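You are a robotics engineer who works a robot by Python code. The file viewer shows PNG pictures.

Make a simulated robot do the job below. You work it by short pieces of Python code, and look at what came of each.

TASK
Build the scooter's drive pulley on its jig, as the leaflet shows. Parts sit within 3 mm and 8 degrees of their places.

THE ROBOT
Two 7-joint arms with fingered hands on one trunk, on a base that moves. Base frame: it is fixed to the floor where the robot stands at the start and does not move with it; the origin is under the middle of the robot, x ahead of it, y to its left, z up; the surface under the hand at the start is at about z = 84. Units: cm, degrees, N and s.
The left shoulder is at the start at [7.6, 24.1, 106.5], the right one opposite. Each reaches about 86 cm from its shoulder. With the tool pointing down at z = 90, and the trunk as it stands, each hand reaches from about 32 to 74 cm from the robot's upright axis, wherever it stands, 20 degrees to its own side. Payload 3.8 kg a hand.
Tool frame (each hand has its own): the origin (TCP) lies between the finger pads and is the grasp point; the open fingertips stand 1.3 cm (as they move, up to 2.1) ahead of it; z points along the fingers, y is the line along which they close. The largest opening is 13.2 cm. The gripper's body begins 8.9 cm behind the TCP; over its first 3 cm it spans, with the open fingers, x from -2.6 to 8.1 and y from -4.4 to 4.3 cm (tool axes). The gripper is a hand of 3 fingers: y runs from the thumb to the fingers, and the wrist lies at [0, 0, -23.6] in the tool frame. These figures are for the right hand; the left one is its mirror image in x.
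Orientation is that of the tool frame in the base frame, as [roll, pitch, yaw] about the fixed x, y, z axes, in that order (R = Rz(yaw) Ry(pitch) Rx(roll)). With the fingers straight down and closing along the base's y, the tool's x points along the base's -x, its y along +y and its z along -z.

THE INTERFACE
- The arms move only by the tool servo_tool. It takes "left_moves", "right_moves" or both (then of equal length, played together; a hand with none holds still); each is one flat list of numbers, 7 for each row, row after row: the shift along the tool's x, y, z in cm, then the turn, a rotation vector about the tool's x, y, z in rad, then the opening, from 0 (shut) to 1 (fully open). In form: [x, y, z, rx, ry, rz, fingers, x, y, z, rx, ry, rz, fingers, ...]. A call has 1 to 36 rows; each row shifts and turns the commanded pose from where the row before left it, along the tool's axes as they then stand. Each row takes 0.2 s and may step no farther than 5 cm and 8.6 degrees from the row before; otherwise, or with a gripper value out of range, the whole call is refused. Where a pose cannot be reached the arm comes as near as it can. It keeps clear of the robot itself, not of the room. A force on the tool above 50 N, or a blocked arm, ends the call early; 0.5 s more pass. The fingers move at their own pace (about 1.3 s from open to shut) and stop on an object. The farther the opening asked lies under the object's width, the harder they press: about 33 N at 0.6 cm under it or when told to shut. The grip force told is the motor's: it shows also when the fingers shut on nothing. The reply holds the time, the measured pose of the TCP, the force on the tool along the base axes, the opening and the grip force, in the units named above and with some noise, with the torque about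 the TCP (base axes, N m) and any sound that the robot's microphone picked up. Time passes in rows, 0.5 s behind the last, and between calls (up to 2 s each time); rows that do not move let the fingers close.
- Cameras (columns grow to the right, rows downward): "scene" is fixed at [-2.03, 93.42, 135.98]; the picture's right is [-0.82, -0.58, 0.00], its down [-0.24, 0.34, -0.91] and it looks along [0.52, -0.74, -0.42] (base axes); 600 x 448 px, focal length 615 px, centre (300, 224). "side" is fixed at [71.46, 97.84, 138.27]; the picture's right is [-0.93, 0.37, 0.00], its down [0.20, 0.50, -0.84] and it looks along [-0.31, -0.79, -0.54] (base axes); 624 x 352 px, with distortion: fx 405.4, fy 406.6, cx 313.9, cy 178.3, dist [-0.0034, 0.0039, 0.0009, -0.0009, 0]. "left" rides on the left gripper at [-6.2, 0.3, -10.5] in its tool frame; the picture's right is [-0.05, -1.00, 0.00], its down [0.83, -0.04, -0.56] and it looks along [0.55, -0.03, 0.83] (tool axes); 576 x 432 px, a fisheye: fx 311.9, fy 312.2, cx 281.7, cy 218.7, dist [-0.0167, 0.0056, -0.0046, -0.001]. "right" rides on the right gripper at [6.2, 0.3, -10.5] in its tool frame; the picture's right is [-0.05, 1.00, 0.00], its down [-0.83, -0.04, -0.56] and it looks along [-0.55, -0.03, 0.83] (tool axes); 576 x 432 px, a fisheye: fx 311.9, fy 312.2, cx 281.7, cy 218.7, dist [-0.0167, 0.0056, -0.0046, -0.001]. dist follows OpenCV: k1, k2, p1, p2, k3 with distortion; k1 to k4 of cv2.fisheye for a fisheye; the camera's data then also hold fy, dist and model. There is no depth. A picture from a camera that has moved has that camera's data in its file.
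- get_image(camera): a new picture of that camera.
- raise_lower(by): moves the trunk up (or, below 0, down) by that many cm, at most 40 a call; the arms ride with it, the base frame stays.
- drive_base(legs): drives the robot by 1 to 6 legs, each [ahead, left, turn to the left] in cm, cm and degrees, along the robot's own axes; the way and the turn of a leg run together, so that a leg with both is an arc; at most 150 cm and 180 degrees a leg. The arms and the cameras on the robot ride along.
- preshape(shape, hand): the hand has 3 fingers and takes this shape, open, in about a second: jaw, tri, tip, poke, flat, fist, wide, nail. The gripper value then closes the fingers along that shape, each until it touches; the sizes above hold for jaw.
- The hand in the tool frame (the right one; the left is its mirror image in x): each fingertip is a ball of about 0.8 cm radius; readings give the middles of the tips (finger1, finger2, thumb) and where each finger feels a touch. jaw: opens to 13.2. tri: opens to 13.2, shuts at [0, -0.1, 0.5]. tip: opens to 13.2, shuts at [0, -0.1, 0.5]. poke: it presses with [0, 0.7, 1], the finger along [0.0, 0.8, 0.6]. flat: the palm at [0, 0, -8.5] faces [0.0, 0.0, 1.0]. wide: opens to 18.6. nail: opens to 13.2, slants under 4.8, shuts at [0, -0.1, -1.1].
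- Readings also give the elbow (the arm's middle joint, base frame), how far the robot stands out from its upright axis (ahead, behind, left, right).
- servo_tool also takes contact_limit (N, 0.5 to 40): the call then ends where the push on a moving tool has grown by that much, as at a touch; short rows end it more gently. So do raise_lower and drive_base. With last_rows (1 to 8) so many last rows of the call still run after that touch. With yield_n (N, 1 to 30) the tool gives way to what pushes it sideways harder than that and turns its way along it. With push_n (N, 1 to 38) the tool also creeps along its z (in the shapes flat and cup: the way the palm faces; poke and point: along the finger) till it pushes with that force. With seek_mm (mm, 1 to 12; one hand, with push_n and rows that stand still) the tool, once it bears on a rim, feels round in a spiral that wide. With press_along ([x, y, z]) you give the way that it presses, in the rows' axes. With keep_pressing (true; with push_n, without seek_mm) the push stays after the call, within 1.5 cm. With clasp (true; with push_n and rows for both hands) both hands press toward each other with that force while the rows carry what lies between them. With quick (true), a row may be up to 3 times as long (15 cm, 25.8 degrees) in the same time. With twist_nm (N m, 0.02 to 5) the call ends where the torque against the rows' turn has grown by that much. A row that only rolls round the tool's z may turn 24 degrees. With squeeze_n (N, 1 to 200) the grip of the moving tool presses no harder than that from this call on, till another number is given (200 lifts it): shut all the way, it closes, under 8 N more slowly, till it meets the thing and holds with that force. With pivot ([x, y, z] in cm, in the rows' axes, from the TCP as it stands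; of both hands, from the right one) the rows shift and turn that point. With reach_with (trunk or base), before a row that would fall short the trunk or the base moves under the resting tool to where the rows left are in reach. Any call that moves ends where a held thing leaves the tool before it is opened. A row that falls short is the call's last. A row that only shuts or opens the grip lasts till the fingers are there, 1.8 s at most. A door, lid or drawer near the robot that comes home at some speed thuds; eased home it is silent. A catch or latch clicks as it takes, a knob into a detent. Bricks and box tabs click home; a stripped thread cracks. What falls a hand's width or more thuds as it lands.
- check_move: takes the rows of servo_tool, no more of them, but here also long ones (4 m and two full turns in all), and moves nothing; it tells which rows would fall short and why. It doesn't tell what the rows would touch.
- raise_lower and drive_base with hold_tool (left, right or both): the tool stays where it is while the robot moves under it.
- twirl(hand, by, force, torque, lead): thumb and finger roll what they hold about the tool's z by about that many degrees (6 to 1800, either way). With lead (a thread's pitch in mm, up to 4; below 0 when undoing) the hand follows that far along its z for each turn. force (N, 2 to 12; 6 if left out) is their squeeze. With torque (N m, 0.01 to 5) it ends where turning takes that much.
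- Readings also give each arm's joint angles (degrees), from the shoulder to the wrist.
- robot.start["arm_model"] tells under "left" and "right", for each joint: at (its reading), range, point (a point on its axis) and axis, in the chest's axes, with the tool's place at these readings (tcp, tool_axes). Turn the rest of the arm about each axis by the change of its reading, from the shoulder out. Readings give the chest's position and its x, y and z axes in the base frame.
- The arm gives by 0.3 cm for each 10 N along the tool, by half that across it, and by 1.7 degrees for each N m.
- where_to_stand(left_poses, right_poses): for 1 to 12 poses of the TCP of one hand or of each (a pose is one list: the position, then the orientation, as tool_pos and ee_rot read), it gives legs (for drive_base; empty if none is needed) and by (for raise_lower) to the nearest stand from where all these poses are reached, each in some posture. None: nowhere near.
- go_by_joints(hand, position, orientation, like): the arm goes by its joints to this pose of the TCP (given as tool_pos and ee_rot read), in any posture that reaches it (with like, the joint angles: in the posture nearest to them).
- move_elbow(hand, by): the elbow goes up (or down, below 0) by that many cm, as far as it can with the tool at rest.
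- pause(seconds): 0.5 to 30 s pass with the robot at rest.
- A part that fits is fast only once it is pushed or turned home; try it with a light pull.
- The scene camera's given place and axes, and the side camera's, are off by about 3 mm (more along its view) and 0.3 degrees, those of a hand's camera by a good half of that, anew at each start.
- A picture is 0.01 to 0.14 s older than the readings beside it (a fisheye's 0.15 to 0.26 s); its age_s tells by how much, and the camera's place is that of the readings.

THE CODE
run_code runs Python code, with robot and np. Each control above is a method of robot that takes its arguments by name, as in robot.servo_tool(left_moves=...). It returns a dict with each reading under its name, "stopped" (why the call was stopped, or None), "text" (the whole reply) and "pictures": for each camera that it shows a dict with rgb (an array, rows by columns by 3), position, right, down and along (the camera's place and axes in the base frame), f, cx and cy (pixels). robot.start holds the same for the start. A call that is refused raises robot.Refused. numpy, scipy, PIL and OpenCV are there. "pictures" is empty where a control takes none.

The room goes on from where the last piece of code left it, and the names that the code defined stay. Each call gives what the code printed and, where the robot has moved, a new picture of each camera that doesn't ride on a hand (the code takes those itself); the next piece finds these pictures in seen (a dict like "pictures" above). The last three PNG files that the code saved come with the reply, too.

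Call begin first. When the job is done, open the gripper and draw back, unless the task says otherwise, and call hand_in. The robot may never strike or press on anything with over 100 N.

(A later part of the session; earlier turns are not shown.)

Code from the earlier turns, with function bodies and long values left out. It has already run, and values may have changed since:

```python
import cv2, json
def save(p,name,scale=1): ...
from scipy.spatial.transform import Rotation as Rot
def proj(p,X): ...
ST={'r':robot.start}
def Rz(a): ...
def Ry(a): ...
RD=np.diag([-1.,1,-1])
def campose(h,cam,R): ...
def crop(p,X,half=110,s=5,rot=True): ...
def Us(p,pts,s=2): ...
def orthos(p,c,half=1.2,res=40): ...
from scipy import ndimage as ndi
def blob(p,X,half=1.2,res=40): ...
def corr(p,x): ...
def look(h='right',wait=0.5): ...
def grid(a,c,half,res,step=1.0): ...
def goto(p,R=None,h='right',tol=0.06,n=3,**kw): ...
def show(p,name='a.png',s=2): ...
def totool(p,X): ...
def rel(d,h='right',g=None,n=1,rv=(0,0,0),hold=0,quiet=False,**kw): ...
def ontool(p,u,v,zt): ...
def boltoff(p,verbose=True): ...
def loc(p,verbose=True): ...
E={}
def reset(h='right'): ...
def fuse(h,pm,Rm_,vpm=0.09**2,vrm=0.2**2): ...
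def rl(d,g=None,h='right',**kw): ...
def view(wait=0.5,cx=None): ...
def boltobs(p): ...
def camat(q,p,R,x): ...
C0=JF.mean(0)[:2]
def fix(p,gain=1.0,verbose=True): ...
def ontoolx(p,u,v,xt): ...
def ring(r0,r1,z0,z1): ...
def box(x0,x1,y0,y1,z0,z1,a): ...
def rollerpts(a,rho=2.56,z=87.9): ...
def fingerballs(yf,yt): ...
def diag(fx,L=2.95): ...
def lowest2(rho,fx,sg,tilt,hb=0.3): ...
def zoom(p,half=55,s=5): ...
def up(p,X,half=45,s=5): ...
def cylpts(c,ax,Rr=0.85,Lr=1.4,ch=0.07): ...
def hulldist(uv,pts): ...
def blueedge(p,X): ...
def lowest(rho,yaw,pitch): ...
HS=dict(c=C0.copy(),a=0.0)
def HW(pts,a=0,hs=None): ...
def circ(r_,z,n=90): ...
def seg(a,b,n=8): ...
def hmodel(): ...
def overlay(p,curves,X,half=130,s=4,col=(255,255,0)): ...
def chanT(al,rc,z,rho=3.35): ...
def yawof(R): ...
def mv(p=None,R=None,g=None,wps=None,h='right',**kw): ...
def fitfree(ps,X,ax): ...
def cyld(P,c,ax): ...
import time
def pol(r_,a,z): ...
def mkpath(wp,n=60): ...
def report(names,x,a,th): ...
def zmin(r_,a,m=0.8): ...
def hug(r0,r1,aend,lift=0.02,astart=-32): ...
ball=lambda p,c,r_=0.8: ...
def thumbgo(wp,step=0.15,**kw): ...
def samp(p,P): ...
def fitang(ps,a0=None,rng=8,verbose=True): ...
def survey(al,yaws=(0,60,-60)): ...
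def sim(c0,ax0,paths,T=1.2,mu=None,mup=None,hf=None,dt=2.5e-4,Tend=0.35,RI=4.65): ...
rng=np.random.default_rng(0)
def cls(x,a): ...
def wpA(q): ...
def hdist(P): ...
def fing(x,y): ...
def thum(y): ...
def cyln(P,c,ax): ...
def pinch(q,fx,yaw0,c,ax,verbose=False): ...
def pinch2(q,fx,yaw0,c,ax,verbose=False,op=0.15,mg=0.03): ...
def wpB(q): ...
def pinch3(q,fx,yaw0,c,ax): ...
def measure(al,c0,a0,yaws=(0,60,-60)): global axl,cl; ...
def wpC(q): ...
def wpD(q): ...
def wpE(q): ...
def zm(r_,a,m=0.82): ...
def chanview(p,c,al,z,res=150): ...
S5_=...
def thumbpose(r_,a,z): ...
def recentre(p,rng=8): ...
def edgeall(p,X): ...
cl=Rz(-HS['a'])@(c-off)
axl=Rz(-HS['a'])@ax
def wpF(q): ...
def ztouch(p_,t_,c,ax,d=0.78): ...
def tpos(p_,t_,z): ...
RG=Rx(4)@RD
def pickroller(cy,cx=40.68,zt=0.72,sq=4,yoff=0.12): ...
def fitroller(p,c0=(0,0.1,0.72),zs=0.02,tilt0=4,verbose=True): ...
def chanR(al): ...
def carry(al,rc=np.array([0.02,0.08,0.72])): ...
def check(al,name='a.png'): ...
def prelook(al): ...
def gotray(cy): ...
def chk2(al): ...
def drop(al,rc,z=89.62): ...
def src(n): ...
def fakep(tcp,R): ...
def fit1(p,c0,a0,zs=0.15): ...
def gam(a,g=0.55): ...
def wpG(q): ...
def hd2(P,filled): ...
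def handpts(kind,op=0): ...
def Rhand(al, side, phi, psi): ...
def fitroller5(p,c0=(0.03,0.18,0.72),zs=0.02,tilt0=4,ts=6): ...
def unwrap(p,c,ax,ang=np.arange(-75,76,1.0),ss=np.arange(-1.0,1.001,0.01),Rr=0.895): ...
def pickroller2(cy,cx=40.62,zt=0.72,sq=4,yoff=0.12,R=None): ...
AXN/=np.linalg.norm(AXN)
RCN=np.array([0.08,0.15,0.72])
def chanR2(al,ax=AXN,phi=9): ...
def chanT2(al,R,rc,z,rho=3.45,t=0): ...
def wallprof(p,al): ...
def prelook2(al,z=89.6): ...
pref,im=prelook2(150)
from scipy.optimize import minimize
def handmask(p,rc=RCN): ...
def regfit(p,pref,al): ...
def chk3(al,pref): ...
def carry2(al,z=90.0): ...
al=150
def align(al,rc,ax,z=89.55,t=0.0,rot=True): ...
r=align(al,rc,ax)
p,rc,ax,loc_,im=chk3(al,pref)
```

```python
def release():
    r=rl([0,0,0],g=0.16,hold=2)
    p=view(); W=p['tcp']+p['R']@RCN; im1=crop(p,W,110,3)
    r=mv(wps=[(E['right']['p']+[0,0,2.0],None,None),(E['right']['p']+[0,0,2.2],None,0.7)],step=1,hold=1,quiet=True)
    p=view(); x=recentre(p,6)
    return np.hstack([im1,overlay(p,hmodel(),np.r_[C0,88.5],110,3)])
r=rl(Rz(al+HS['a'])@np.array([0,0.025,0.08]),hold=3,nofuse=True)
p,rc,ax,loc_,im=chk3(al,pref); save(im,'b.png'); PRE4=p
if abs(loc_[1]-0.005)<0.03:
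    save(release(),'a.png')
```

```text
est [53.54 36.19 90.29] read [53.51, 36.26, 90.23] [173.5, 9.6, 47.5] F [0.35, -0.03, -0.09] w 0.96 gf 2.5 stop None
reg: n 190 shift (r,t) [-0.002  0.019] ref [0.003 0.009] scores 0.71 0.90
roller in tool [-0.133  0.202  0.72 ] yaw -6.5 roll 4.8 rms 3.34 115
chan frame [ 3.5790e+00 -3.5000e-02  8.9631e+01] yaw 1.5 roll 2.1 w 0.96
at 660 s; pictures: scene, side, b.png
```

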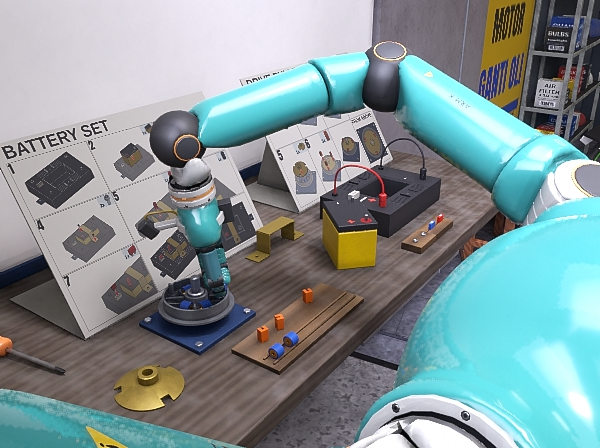

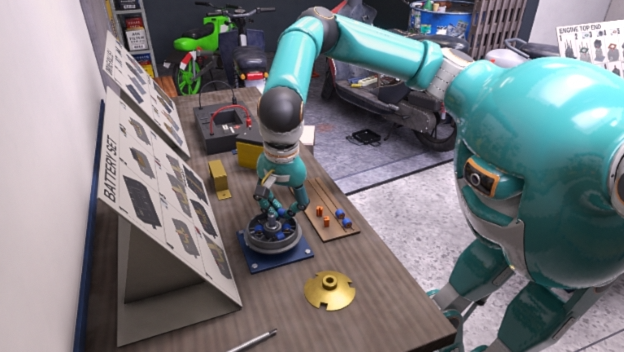

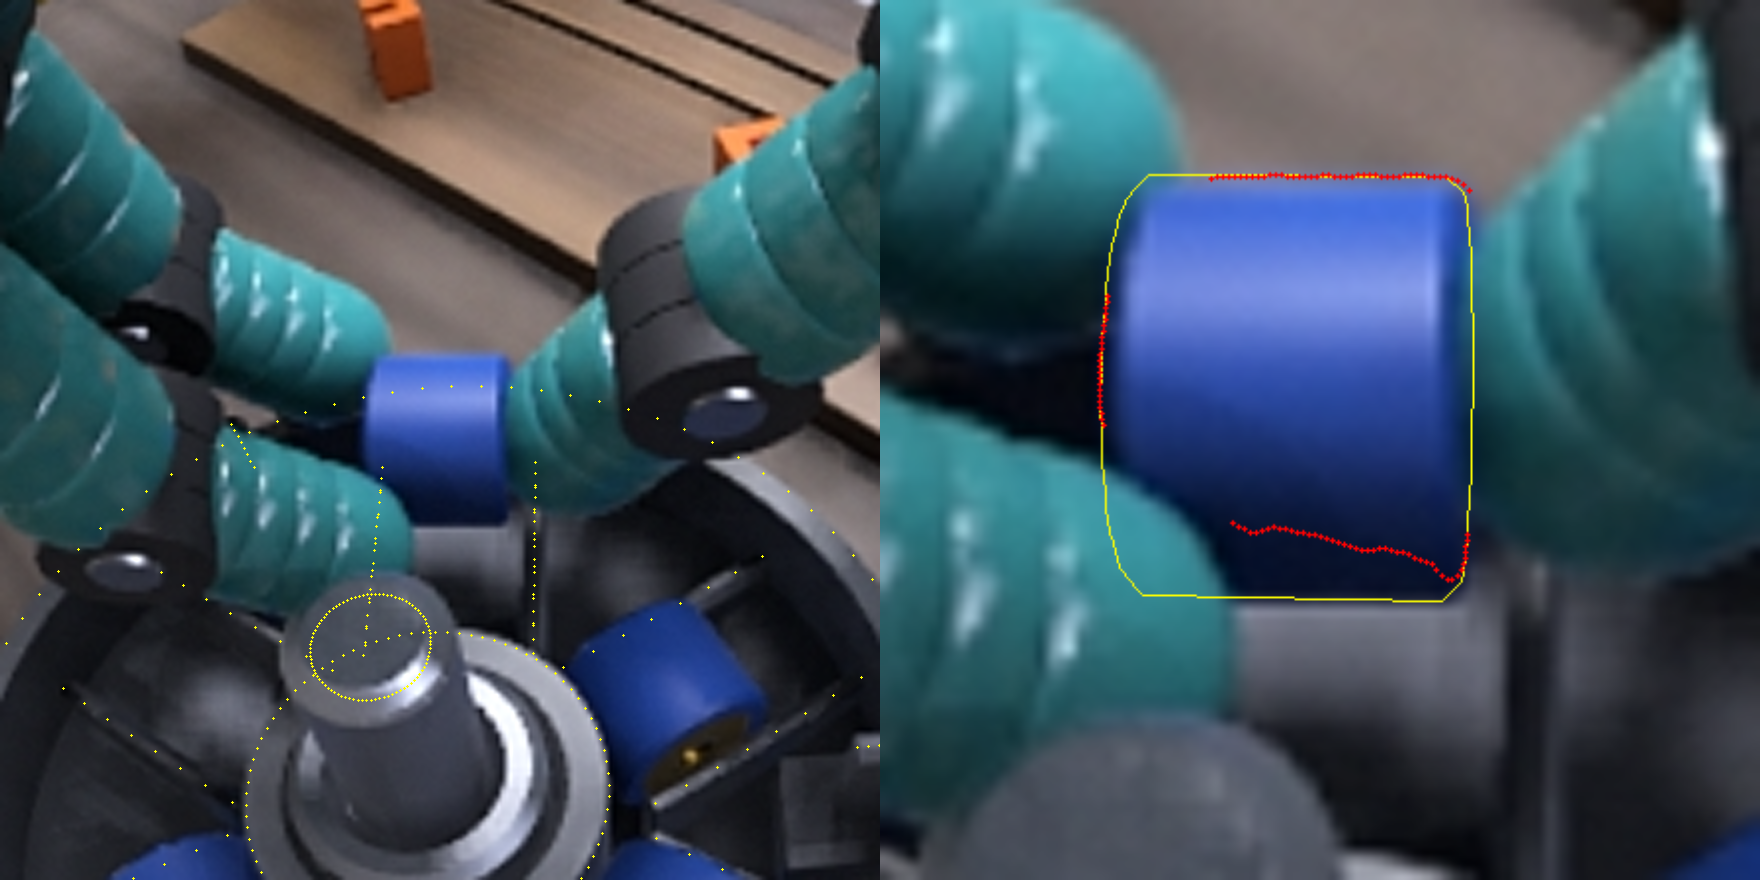

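```python
save(release(),'a.png')
```

```text
est [53.52 36.21 90.29] read [53.56, 36.2, 90.43] [173.5, 9.5, 47.5] F [1.14, 0.15, 0.62] w 2.03 gf 0.1 stop None
housing angle 72.7 offset [-0.04 -0.05] score 20.1 median 0.7
at 663 s; pictures: scene, side, a.png
```

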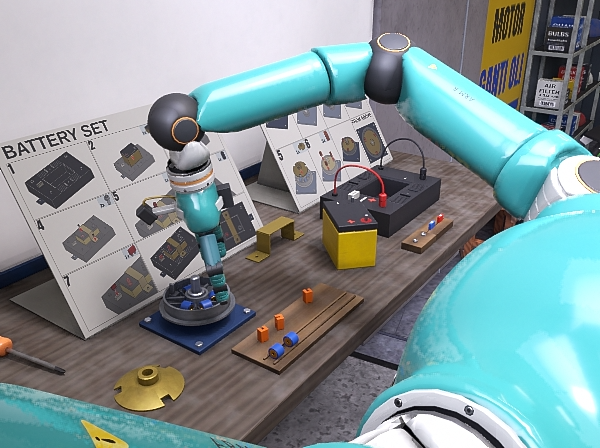

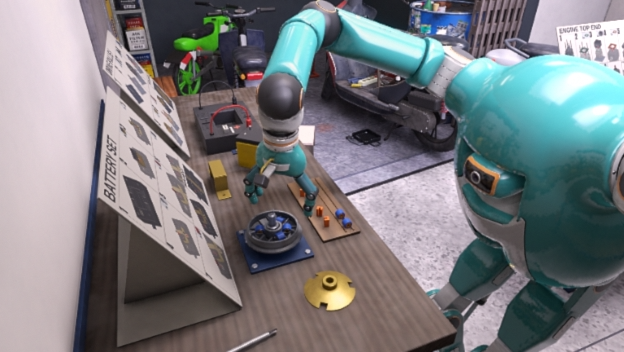

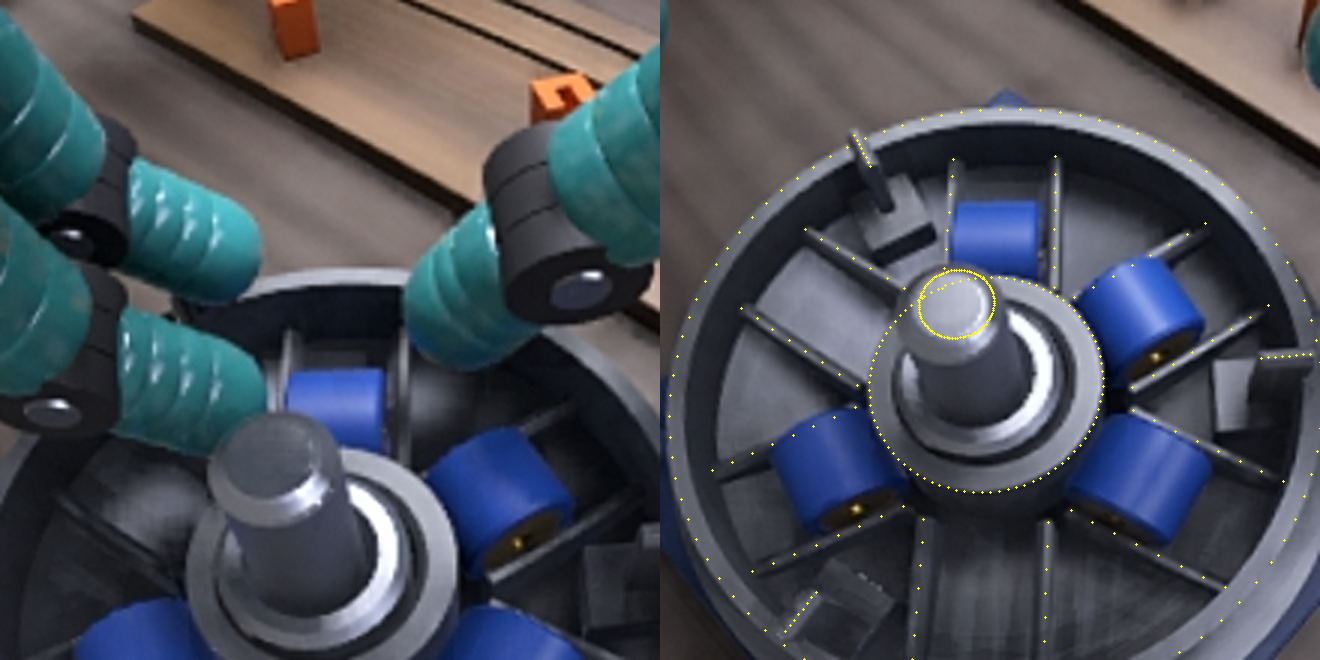

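```python
def pickroller3(cy,cx=40.6,zt=0.72,sq=4,yoff=0.12,xo=0.04):
    R=RG; c=np.array([cx,cy,85.72]); tg=np.array([xo,yoff,zt])
    r=mv(c-R@tg+[0,0,1.8],R,g=0.18,quiet=True)
    q=view(); o=fitroller(q,c0=R.T@(c-q['tcp']),zs=0.02)
    W=q['tcp']+q['R']@o[0]; c=np.r_[W[:2],85.72]; print('roller at',W.round(2))
    r=mv(c-R@tg,step=0.5,contact_limit=3,quiet=True)
    if r['stopped']: raise RuntimeError(r['stopped'])
    for i in range(2):
        q0=view(); o0=fitroller(q0,c0=tg,zs=0.02); d=o0[0]-tg; d[2]=0
        if np.abs(d).max()<0.05: break
        rl(R@d*[1,1,0],quiet=True,nofuse=True)
    r=rl([0,0,0],g=0,hold=1,squeeze_n=sq); print(r['right_fingertips'],r.get('right_touch'))
    return q0,o0
al=330
pref,im=prelook2(al); save(im,'b.png')
r=rl([0,0,4],step=1,quiet=True)
gotray(35.8); q0,o0=pickroller3(35.8)
carry2(al,89.85); p,rc,ax,loc_,im=chk3(al,pref); save(im,'a.png')
```

```text
est [58.3  40.59 90.27] read [58.27, 40.7, 90.29] [172.3, -8.9, 42.9] F [0.5, -0.6, 0.2] w 10.43 gf 0.2 stop None
housing angle 72.1 offset [-0.05 -0.03] score 20.4 median 1.0
roller in tool [0.24 0.06 2.53] yaw 0.6 rms 0.31 219
roller at [40.45 35.86 85.73]
Traceback (most recent call last):
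  File "code134", line 17, in <module>
    gotray(35.8); q0,o0=pickroller3(35.8)
                        ~~~~~~~~~~~^^^^^^
  File "code134", line 7, in pickroller3
    if r['stopped']: raise RuntimeError(r['stopped'])
                     ^^^^^^^^^^^^^^^^^^^^^^^^^^^^^^^^
RuntimeError: stopped in row 4 (right hand): the force on the tool changed by as much as was asked; the commanded pose now lies on the row's line, as far along as the tool got
at 676 s; pictures: scene, side, b.png
```

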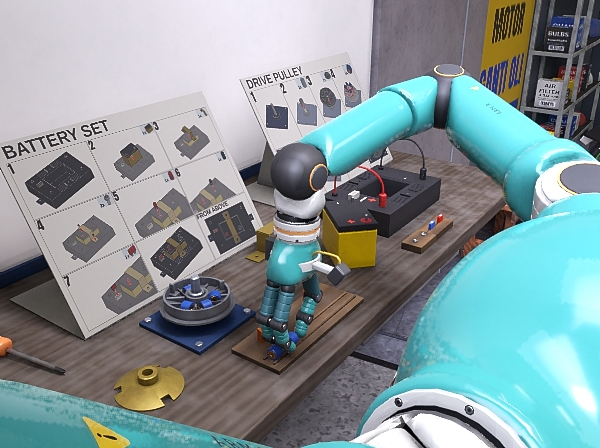

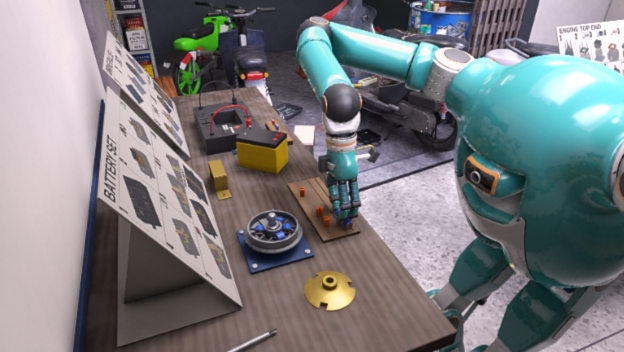

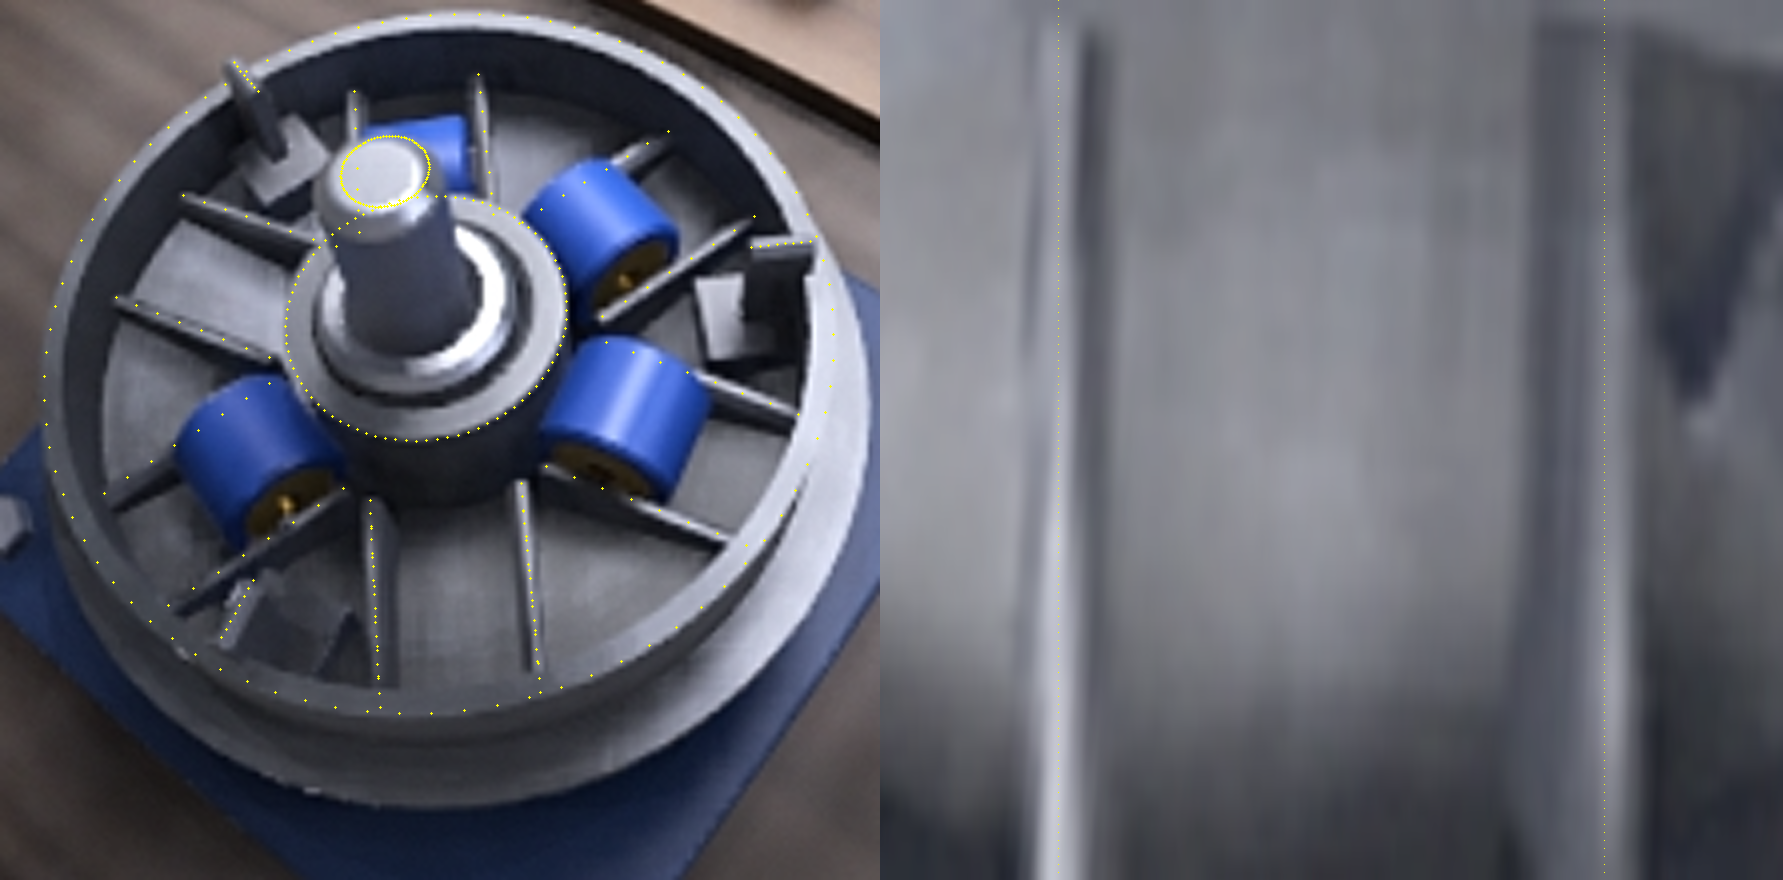

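```python
print(E['right']['p'],ST['r']['right_tool_pos'],ST['r'].get('right_touch'),ST['r']['right_contact_force'],ST['r']['right_fingertips'])
q0=view(1.0); print(ST['r']['right_mean force'],ST['r'].get('right_touch'))
o0=fitroller(q0,c0=q0['R'].T@(np.array([40.45,35.86,85.72])-q0['tcp']),zs=0.02)
save(crop(q0,q0['tcp'],130,3),'a.png')
```

```text
[40.4728148  35.66254972 86.42894716] [40.45, 35.62, 86.43] [None, None, [0.2, -2.29, 1.52]] [0.9, 0.1, 1.6] [[1.18, 1.99, 0.53], [-1.19, 2.0, 0.49], [0.06, -2.08, 0.34]]
[0.07, 0.08, 0.88] [[0.93, 1.95, 1.47], None, None]
roller in tool [-0.04  0.12  0.72] yaw 0.8 rms 0.35 244
at 677 s; pictures: scene, side, a.png
```

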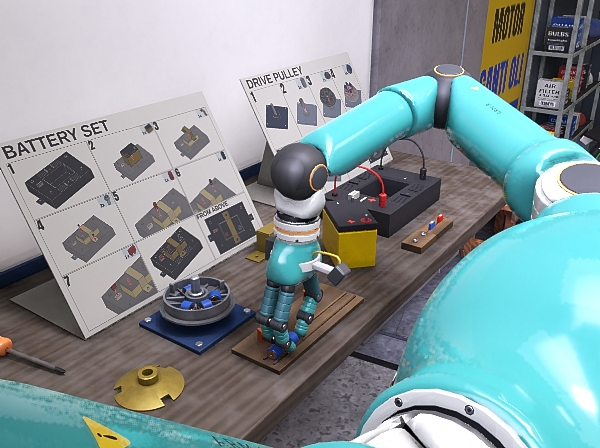

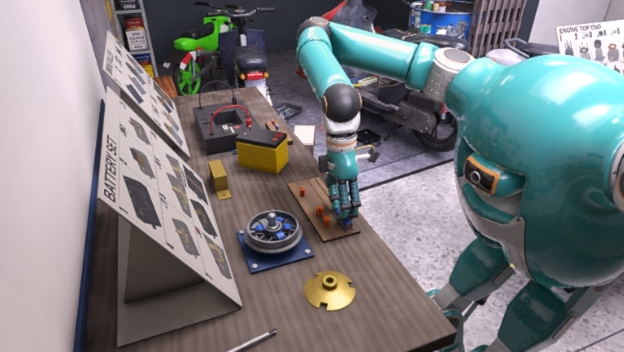

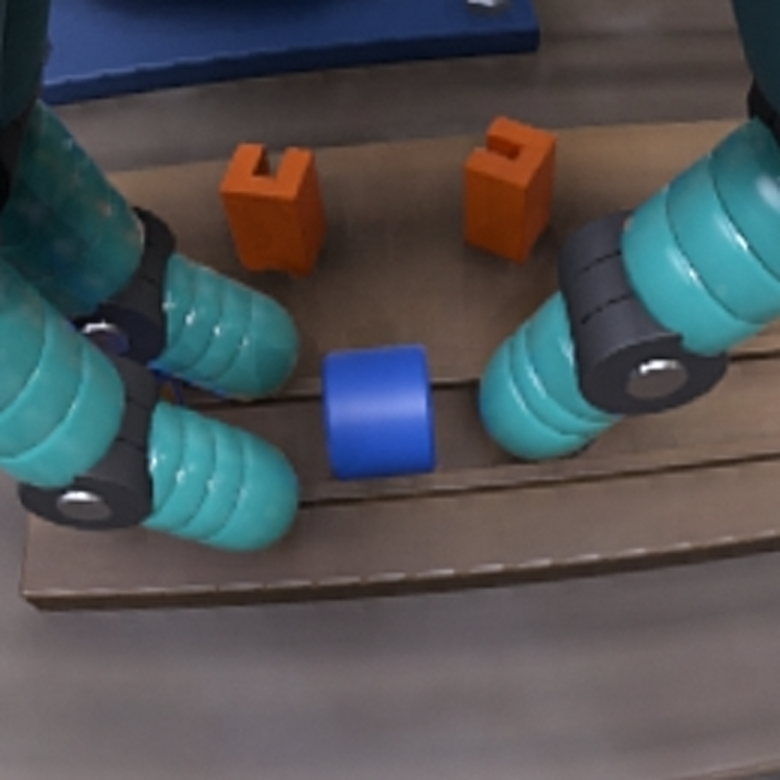

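```python
rl(RG@np.array([-0.08,0,0])*[1,1,0]+[0,0,0.02],quiet=True,nofuse=True)
q0=view(); o0=fitroller(q0,c0=(0.04,0.12,0.73),zs=0.02)
r=rl([0,0,0],g=0,hold=1,squeeze_n=4); print(r['right_fingertips'],r.get('right_touch'))
carry2(al,89.85); p,rc,ax,loc_,im=chk3(al,pref); save(im,'a.png')
```

```text
roller in tool [0.05 0.08 0.73] yaw 0.8 rms 0.4 246
est [40.55 35.66 86.45] read [40.6, 35.74, 86.56] [176.1, 0.1, 179.9] F [0.03, 0.23, 1.29] w 0.87 gf 4.1 stop None
[[1.22, 1.44, 0.51], [-1.21, 1.41, 0.49], [-0.02, -1.23, 0.48]] [[0.8, 0.84, 0.7], [-0.79, 0.92, 0.89], [0.01, -0.54, 0.53]]
est [58.3  40.58 90.49] read [58.28, 40.58, 90.47] [172.1, -9.2, 42.0] F [0.1, -0.4, -0.8] w 0.8 gf 4.1 stop None
reg: n 65 shift (r,t) [-0.006  0.005] ref [-0.026 -0.028] scores 0.93 0.97
roller in tool [0.016 0.17  0.72 ] yaw 0.6 roll 4.1 rms 0.34 120
chan frame [ 3.3740e+00 -7.0000e-03  8.9815e+01] yaw -0.1 roll -3.3 w 0.8
at 686 s; pictures: scene, side, a.png
```

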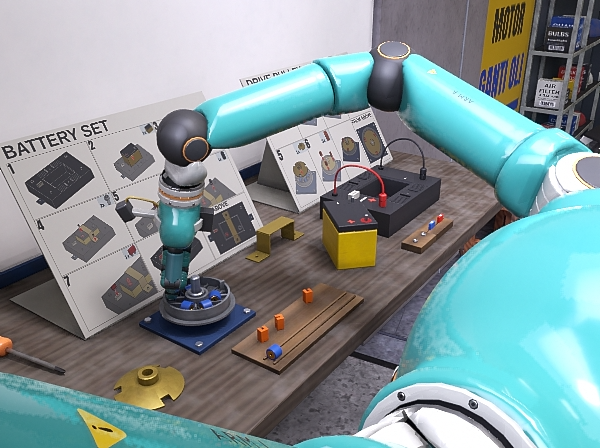

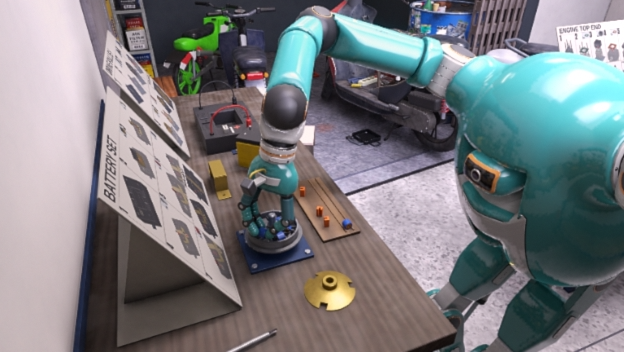

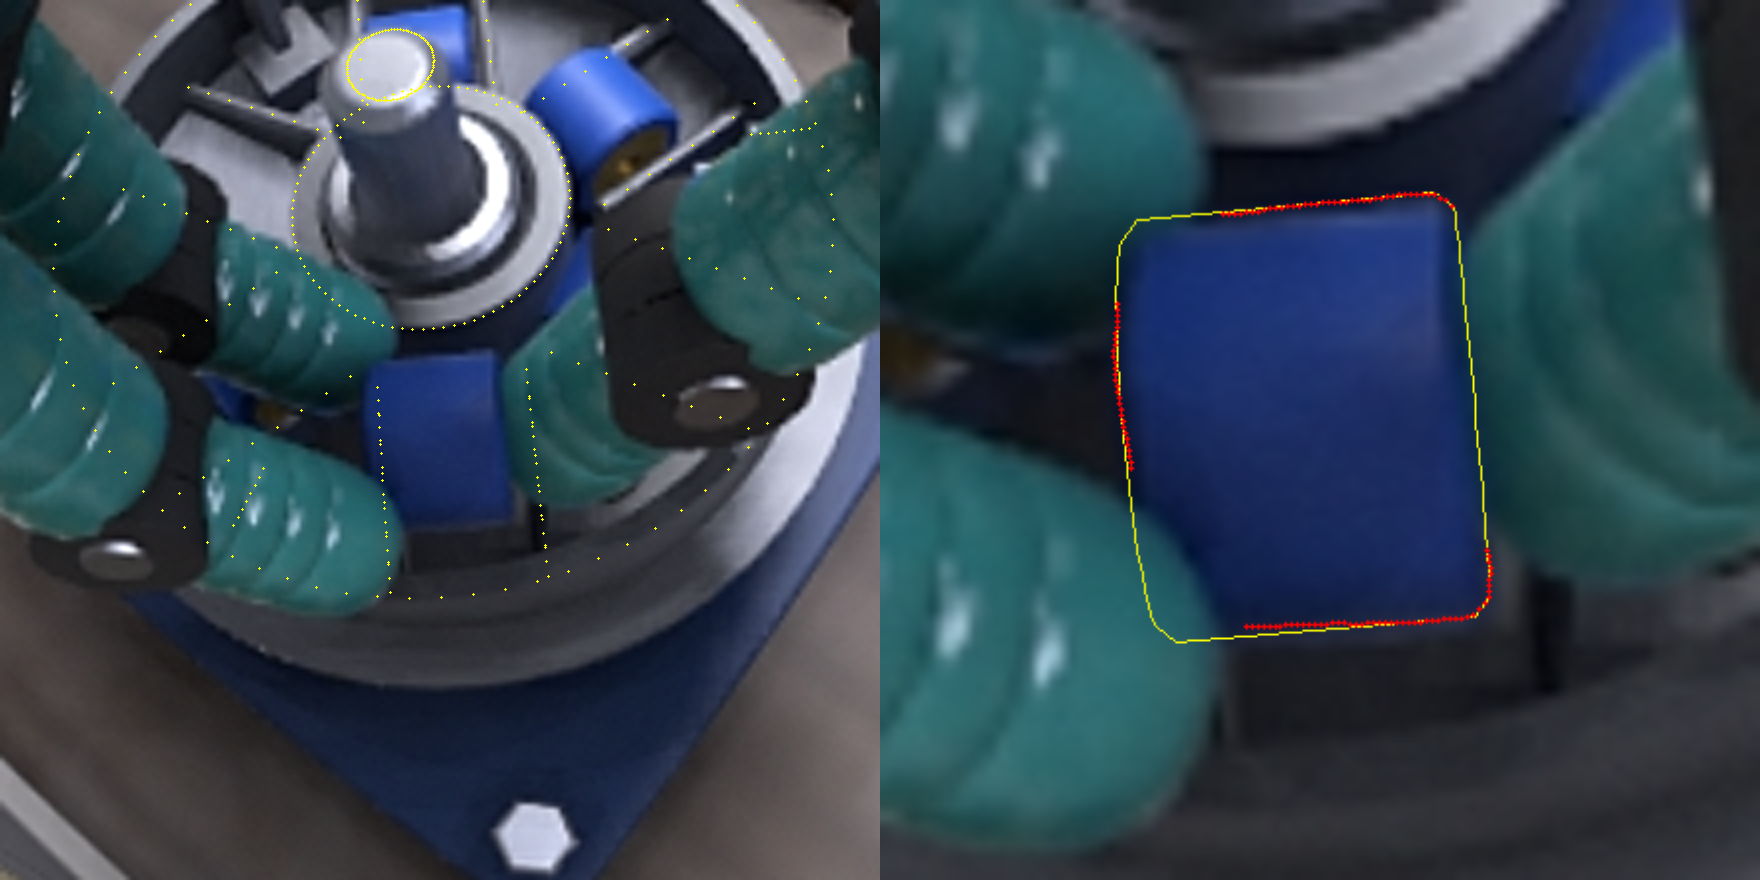

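```python
ax_=np.array([np.tan(np.radians(0)),1,np.tan(np.radians(6.5))]); ax_/=np.linalg.norm(ax_)
r=align(al,rc,ax_,z=89.6,t=0.005)
p,rc,ax,loc_,im=chk3(al,pref); save(gam(im,0.7),'b.png'); PRE5=p
if abs(loc_[1]-0.005)>0.025:
    r=rl(Rz(al+HS['a'])@np.array([0,0.005-loc_[1],0]),hold=2,nofuse=True)
    p,rc,ax,loc_,im=chk3(al,pref); save(gam(im,0.7),'b.png'); PRE5=p
if abs(loc_[1]-0.005)<0.03 and r['right_mean force'][2]<0.9:
    save(release(),'a.png')
```

```text
est [58.33 40.59 90.29] read [58.35, 40.56, 90.42] [173.5, -8.8, 42.1] F [0.2, 0.15, -0.21] w 0.8 gf 3.7 stop None
reg: n 72 shift (r,t) [ 0.101 -0.007] ref [-0.026 -0.028] scores 0.94 0.97
roller in tool [-0.063  0.146  0.831] yaw -1.4 roll 6.2 rms 0.26 121
chan frame [3.2380e+00 2.3000e-02 8.9476e+01] yaw 1.3 roll 0.6 w 0.8
est [58.25 40.53 90.29] read [58.34, 40.53, 90.42] [173.5, -8.7, 42.2] F [-0.11, -0.19, -0.12] w 2.14 gf 0.0 stop None
housing angle 73.2 offset [-0.06 -0.  ] score 19.3 median 0.9
at 692 s; pictures: scene, side, b.png, a.png
```

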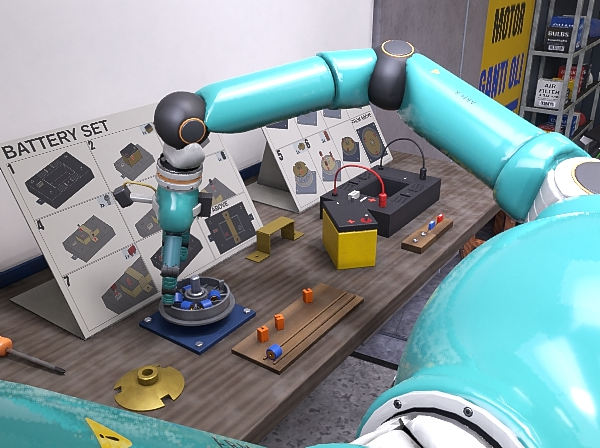

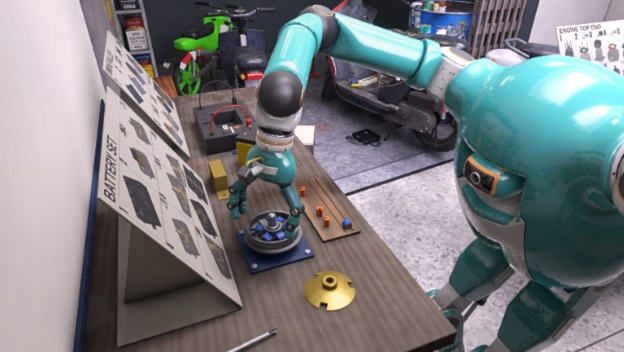

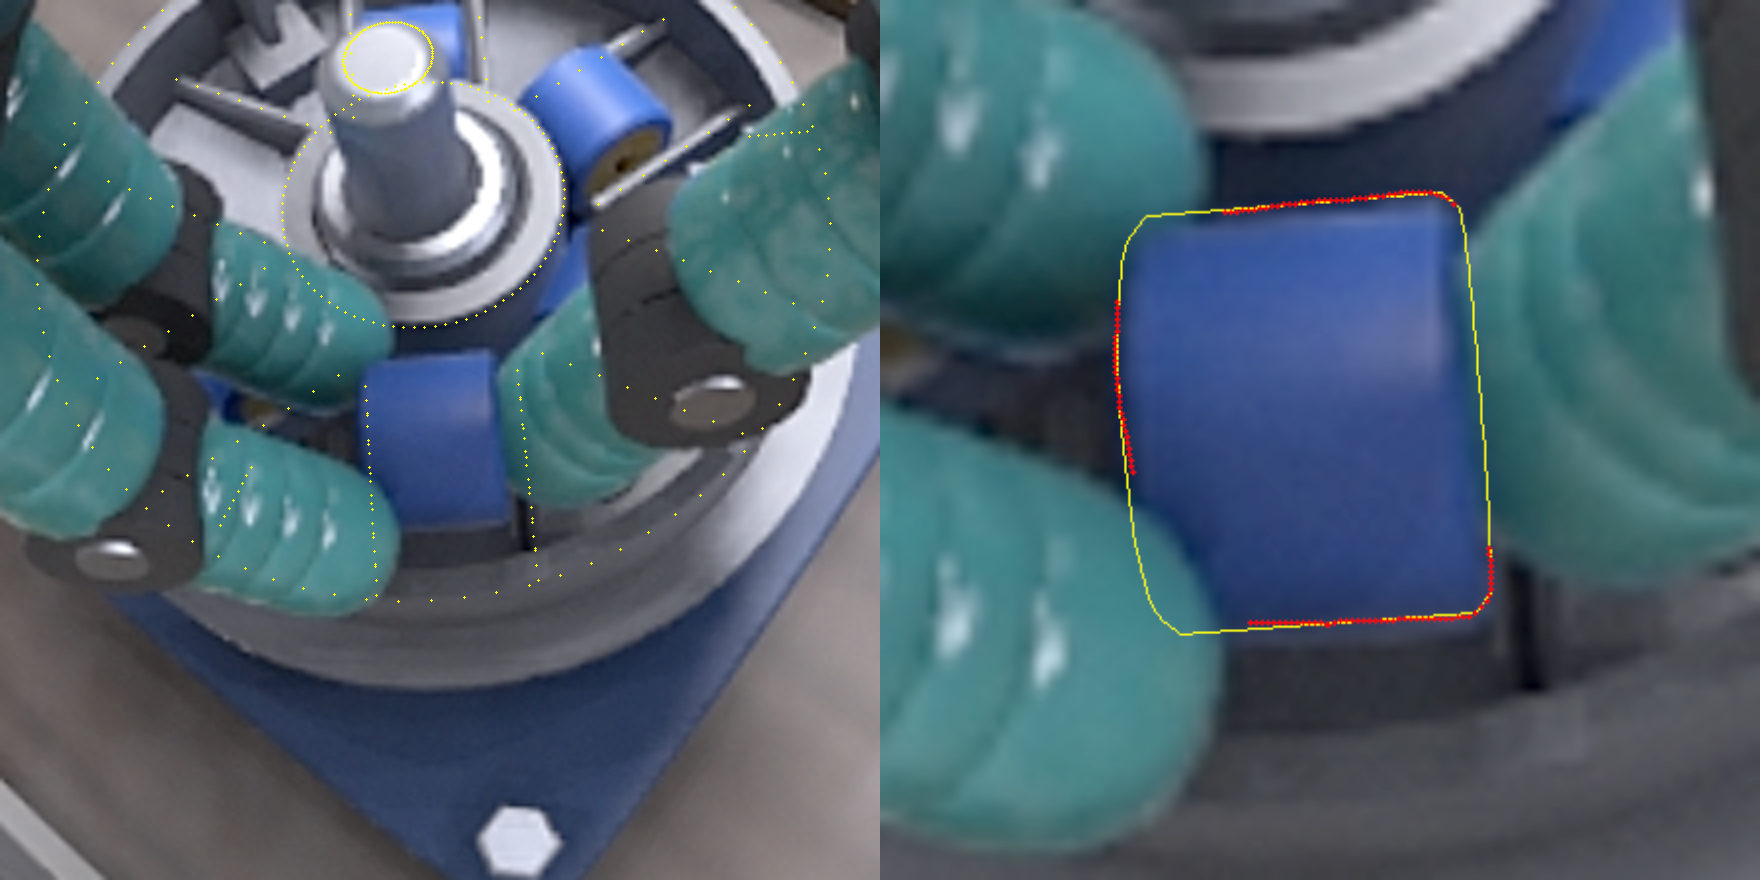

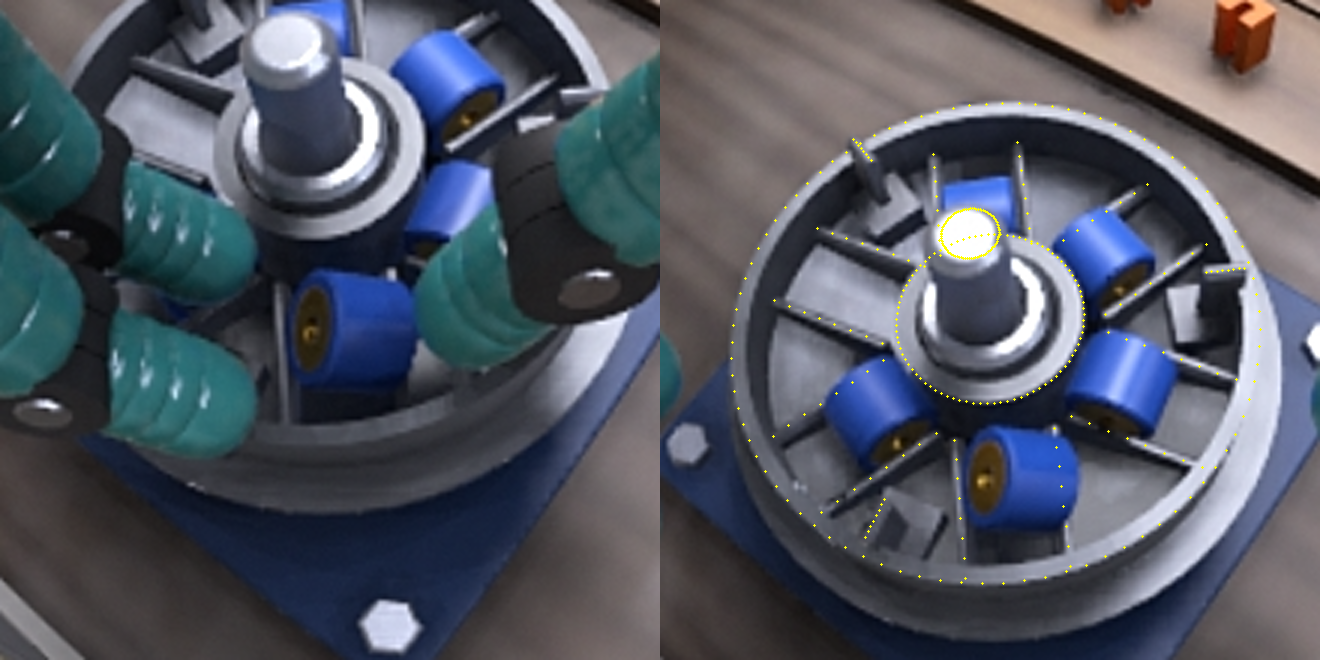

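```python
mv(np.r_[E['right']['p'][:2],95.5],g=0.8,quiet=True)
c0=pol(2.8,334,88.3)
a0=[Rz(330)@np.array([0,np.cos(t),-np.sin(t)]) for t in np.radians([28,42])]
im=measure(330-360,c0,a0,yaws=(0,-60,60))
print((Rz(-330)@cl).round(2),(Rz(-330)@axl).round(2))
save(im,'a.png')
```

```text
housing angle 73.3 offset [-0.09  0.04] score 21.8 median 1.0
now r 2.97 a -26 z 88.16 axis(r,t,z) [ 0.07  0.76 -0.64] turn 0
[ 2.96  0.2  88.16] [ 0.02  0.76 -0.64]
at 706 s; pictures: scene, side, a.png
```

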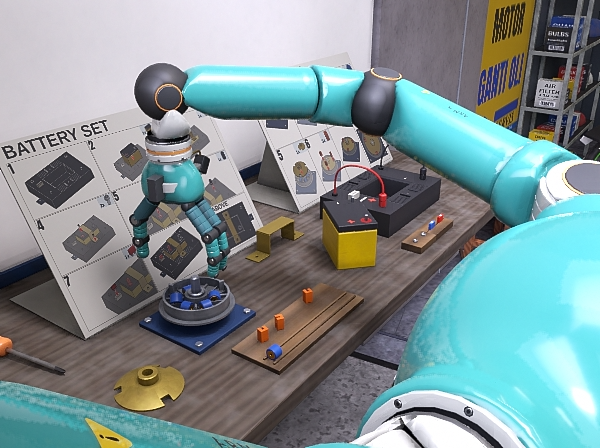

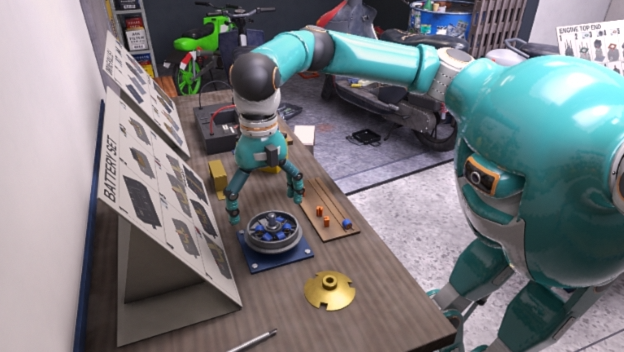

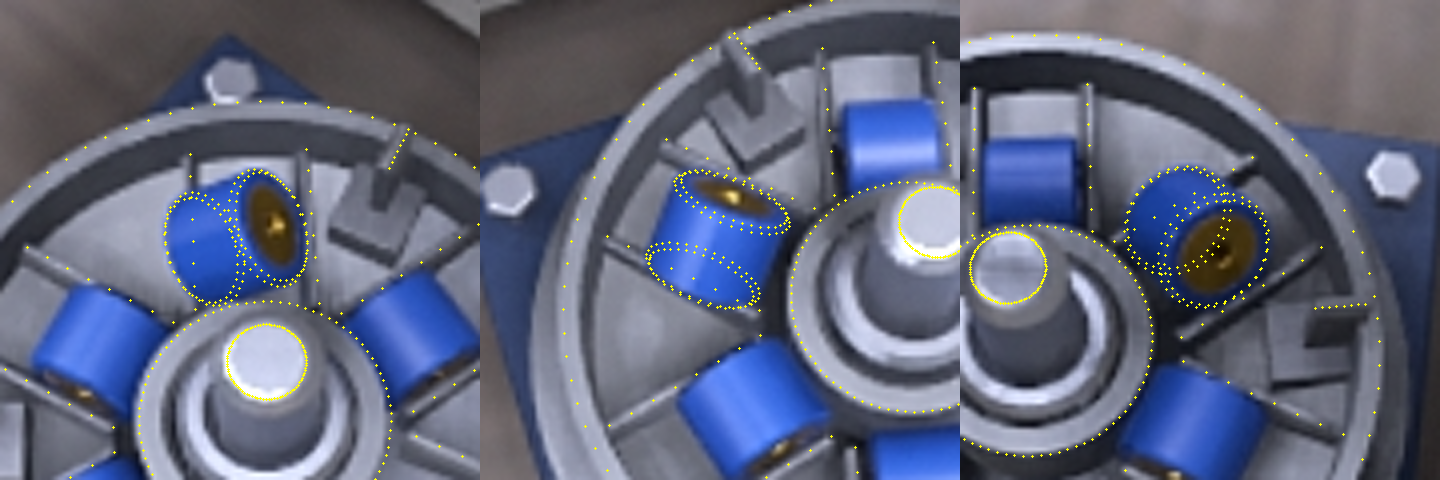

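```python
def hdistB(P): return hd2(P@Rz(60).T,[30,150])
exec(S5_.replace("def sim(","def simB(").replace("hdist(rz(b))","hdistB(rz(b))").replace("sim.hm","simB.hm").replace("sim.fmax","simB.fmax"))
cw=Rz(30)@np.array([2.96,0.2,88.26]); axw=Rz(30)@np.array([0.02,0.76,-0.64])
def wpH(q):
    r0,a0,z0,r1,a1,z1,r2,a2,z2,r3,da=q
    return [(r0,a0,90.4),(r0,a0,z0),(r1,a1,z1),(r2,a2,z2),(r3,a2-da,z2+0.1),(r3,a2-da,89.9)]
Qs=[]
while len(Qs)<300:
    a0=rng.uniform(10,24); a1=a0+rng.uniform(-2,9); a2=a1+rng.uniform(-4,8); r0=rng.uniform(2.7,3.6); r1=min(r0+rng.uniform(-0.1,0.5),3.7); r2=min(r1+rng.uniform(-0.3,0.4),3.7)
    Qs.append([r0,a0,rng.uniform(89.2,89.8),r1,a1,rng.uniform(88.9,89.3),r2,a2,rng.uniform(88.72,88.9),min(r2,rng.uniform(2.9,3.3)),rng.uniform(5,9)])
t0=time.time();N=len(Qs); x_,a_,th_=simB(cw,axw,[mkpath(wpH(q)) for q in Qs],T=1.3,mu=np.full(N,0.38),mup=np.full(N,1.0),hf=np.full(N,70.),RI=4.7)
k=cls(x_,a_); print(time.time()-t0,np.unique(k,return_counts=True), np.histogram(np.abs(a_[:,2]),np.arange(0,1.01,.1))[0])
ii=np.nonzero((k==2)&(simB.hm>0.76))[0][:50]
for i in ii: print(k[i],np.round(Qs[i],2).tolist(),'F%.1f'%simB.fmax[i],round(th_[i]),simB.hm[i].round(2))
GOOD=[Qs[i] for i in ii]
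```

```text
125.03595781326294 (array([0, 1, 2]), array([ 15, 220,  65])) [65  0  0  8 41 51 92 39  4  0]
at 706 s; pictures: none, as the robot has not moved
```

```python
ii=np.nonzero(k==2)[0]; ii=ii[np.argsort(-simB.hm[ii])][:40]
for i in ii: print(k[i],np.round(Qs[i],2).tolist(),'F%.1f'%simB.fmax[i],round(th_[i]),simB.hm[i].round(2))
print(hdistB(np.array([pol(3.2,a,88.8) for a in range(-10,40,5)])).round(2))
```

```text
2 [3.51, 23.76, 89.38, 3.57, 26.48, 89.24, 3.42, 25.68, 88.79, 3.0, 7.19] F3.5 15 0.73
2 [3.45, 15.74, 89.25, 3.7, 19.55, 89.24, 3.46, 25.05, 88.81, 3.08, 7.22] F1.0 15 0.67
2 [3.15, 12.61, 89.32, 3.64, 18.44, 89.09, 3.7, 22.78, 88.82, 2.98, 8.38] F3.6 10 0.67
2 [3.58, 15.7, 89.5, 3.69, 22.37, 88.95, 3.49, 25.0, 88.73, 2.96, 8.39] F0.7 15 0.66
2 [3.38, 16.02, 89.43, 3.7, 23.79, 88.93, 3.7, 27.37, 88.82, 3.12, 5.21] F1.1 16 0.65
2 [3.48, 16.7, 89.2, 3.61, 20.48, 88.92, 3.58, 26.21, 88.78, 2.96, 6.93] F0.8 16 0.65
2 [3.34, 19.78, 89.36, 3.53, 17.81, 88.91, 3.7, 19.24, 88.82, 3.0, 8.17] F1.7 7 0.65
2 [3.43, 23.02, 89.25, 3.7, 24.0, 89.03, 3.7, 28.57, 88.86, 3.21, 7.21] F3.0 16 0.65
2 [3.42, 12.89, 89.39, 3.7, 21.69, 88.99, 3.6, 29.39, 88.78, 3.23, 5.36] F1.4 18 0.64
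2 [3.53, 14.59, 89.43, 3.51, 20.0, 89.19, 3.69, 18.67, 88.81, 3.03, 7.59] F0.6 7 0.64
2 [3.45, 19.15, 89.25, 3.7, 20.5, 89.22, 3.45, 24.36, 88.78, 3.24, 6.15] F1.1 14 0.63
2 [3.46, 17.83, 89.27, 3.7, 22.43, 89.26, 3.62, 23.75, 88.79, 2.95, 5.38] F1.1 13 0.63
2 [3.58, 13.74, 89.51, 3.68, 19.62, 88.93, 3.7, 25.18, 88.76, 2.95, 7.53] F0.4 14 0.63
2 [3.24, 12.63, 89.3, 3.59, 17.63, 89.17, 3.53, 18.51, 88.81, 3.17, 7.88] F3.6 8 0.63
2 [3.51, 18.89, 89.45, 3.7, 22.51, 89.15, 3.7, 19.85, 88.87, 3.02, 8.08] F0.8 8 0.62
2 [3.58, 14.82, 89.71, 3.5, 16.88, 89.16, 3.7, 22.88, 88.76, 3.02, 7.84] F0.6 11 0.62
2 [3.55, 16.73, 89.63, 3.7, 21.16, 88.96, 3.68, 27.53, 88.84, 3.2, 7.33] F0.7 15 0.62
2 [3.42, 17.0, 89.58, 3.7, 18.59, 89.12, 3.7, 15.91, 88.84, 3.06, 7.9] F0.6 4 0.62
2 [3.32, 10.4, 89.78, 3.6, 16.34, 88.93, 3.52, 23.38, 88.76, 3.3, 5.69] F0.6 13 0.61
2 [3.53, 15.41, 89.42, 3.7, 19.36, 89.18, 3.7, 20.82, 88.75, 3.2, 5.67] F0.5 10 0.61
2 [3.58, 23.82, 89.48, 3.66, 28.67, 89.03, 3.7, 29.97, 88.87, 3.04, 5.34] F2.6 19 0.6
2 [3.45, 21.58, 89.79, 3.51, 21.91, 88.98, 3.56, 23.07, 88.9, 3.23, 6.52] F1.8 13 0.6
2 [3.29, 14.43, 89.36, 3.25, 18.07, 89.18, 3.31, 16.07, 88.79, 3.18, 7.92] F3.1 13 0.59
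2 [3.4, 12.03, 89.54, 3.7, 18.73, 88.91, 3.65, 22.83, 88.8, 3.29, 6.42] F0.8 11 0.59
2 [3.48, 13.59, 89.69, 3.57, 21.68, 88.97, 3.7, 19.34, 88.77, 2.9, 8.72] F0.9 9 0.59
2 [3.26, 11.03, 89.58, 3.64, 17.61, 89.0, 3.7, 23.18, 88.87, 3.3, 6.22] F1.7 12 0.58
2 [3.48, 17.0, 89.63, 3.7, 23.74, 89.24, 3.7, 26.91, 88.81, 3.19, 6.96] F0.7 16 0.57
2 [3.37, 18.44, 89.57, 3.46, 17.92, 89.14, 3.7, 22.1, 88.85, 3.28, 7.35] F1.0 10 0.57
2 [3.42, 16.29, 89.67, 3.7, 19.9, 89.04, 3.52, 22.93, 88.78, 3.21, 8.87] F0.7 13 0.57
2 [3.39, 21.79, 89.44, 3.46, 28.39, 89.06, 3.45, 27.38, 88.86, 2.94, 7.73] F2.4 20 0.57
2 [3.3, 18.18, 89.73, 3.7, 16.81, 89.19, 3.7, 13.1, 88.89, 3.28, 8.37] F0.5 1 0.57
2 [3.37, 22.28, 89.31, 3.7, 30.48, 89.29, 3.7, 32.57, 88.74, 3.01, 7.61] F2.9 22 0.57
2 [3.28, 19.77, 89.25, 3.7, 22.76, 89.15, 3.7, 22.08, 88.83, 2.96, 5.43] F2.6 12 0.56
2 [3.44, 20.87, 89.3, 3.62, 25.82, 89.27, 3.66, 22.36, 88.76, 3.14, 8.63] F1.6 12 0.55
2 [3.28, 10.08, 89.62, 3.39, 16.93, 88.95, 3.49, 15.01, 88.81, 3.27, 5.12] F2.1 7 0.55
2 [3.35, 14.17, 89.22, 3.7, 16.14, 89.28, 3.6, 16.7, 88.72, 3.08, 5.64] F5.1 14 0.54
2 [3.24, 15.14, 89.72, 3.42, 16.42, 89.04, 3.42, 15.48, 88.78, 3.04, 6.69] F2.3 10 0.54
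2 [3.03, 12.56, 89.55, 3.43, 18.54, 89.26, 3.51, 17.56, 88.73, 2.99, 8.54] F4.8 15 0.54
2 [3.03, 11.8, 89.72, 3.5, 16.95, 89.01, 3.7, 20.71, 88.8, 3.05, 8.05] F3.6 11 0.53
2 [3.36, 22.06, 89.37, 3.37, 26.03, 89.12, 3.69, 22.6, 88.83, 3.2, 5.46] F3.5 13 0.52
[0.41 0.66 0.68 0.71 0.85 0.84 0.88 1.   1.18 1.  ]
at 706 s; pictures: none, as the robot has not moved
```

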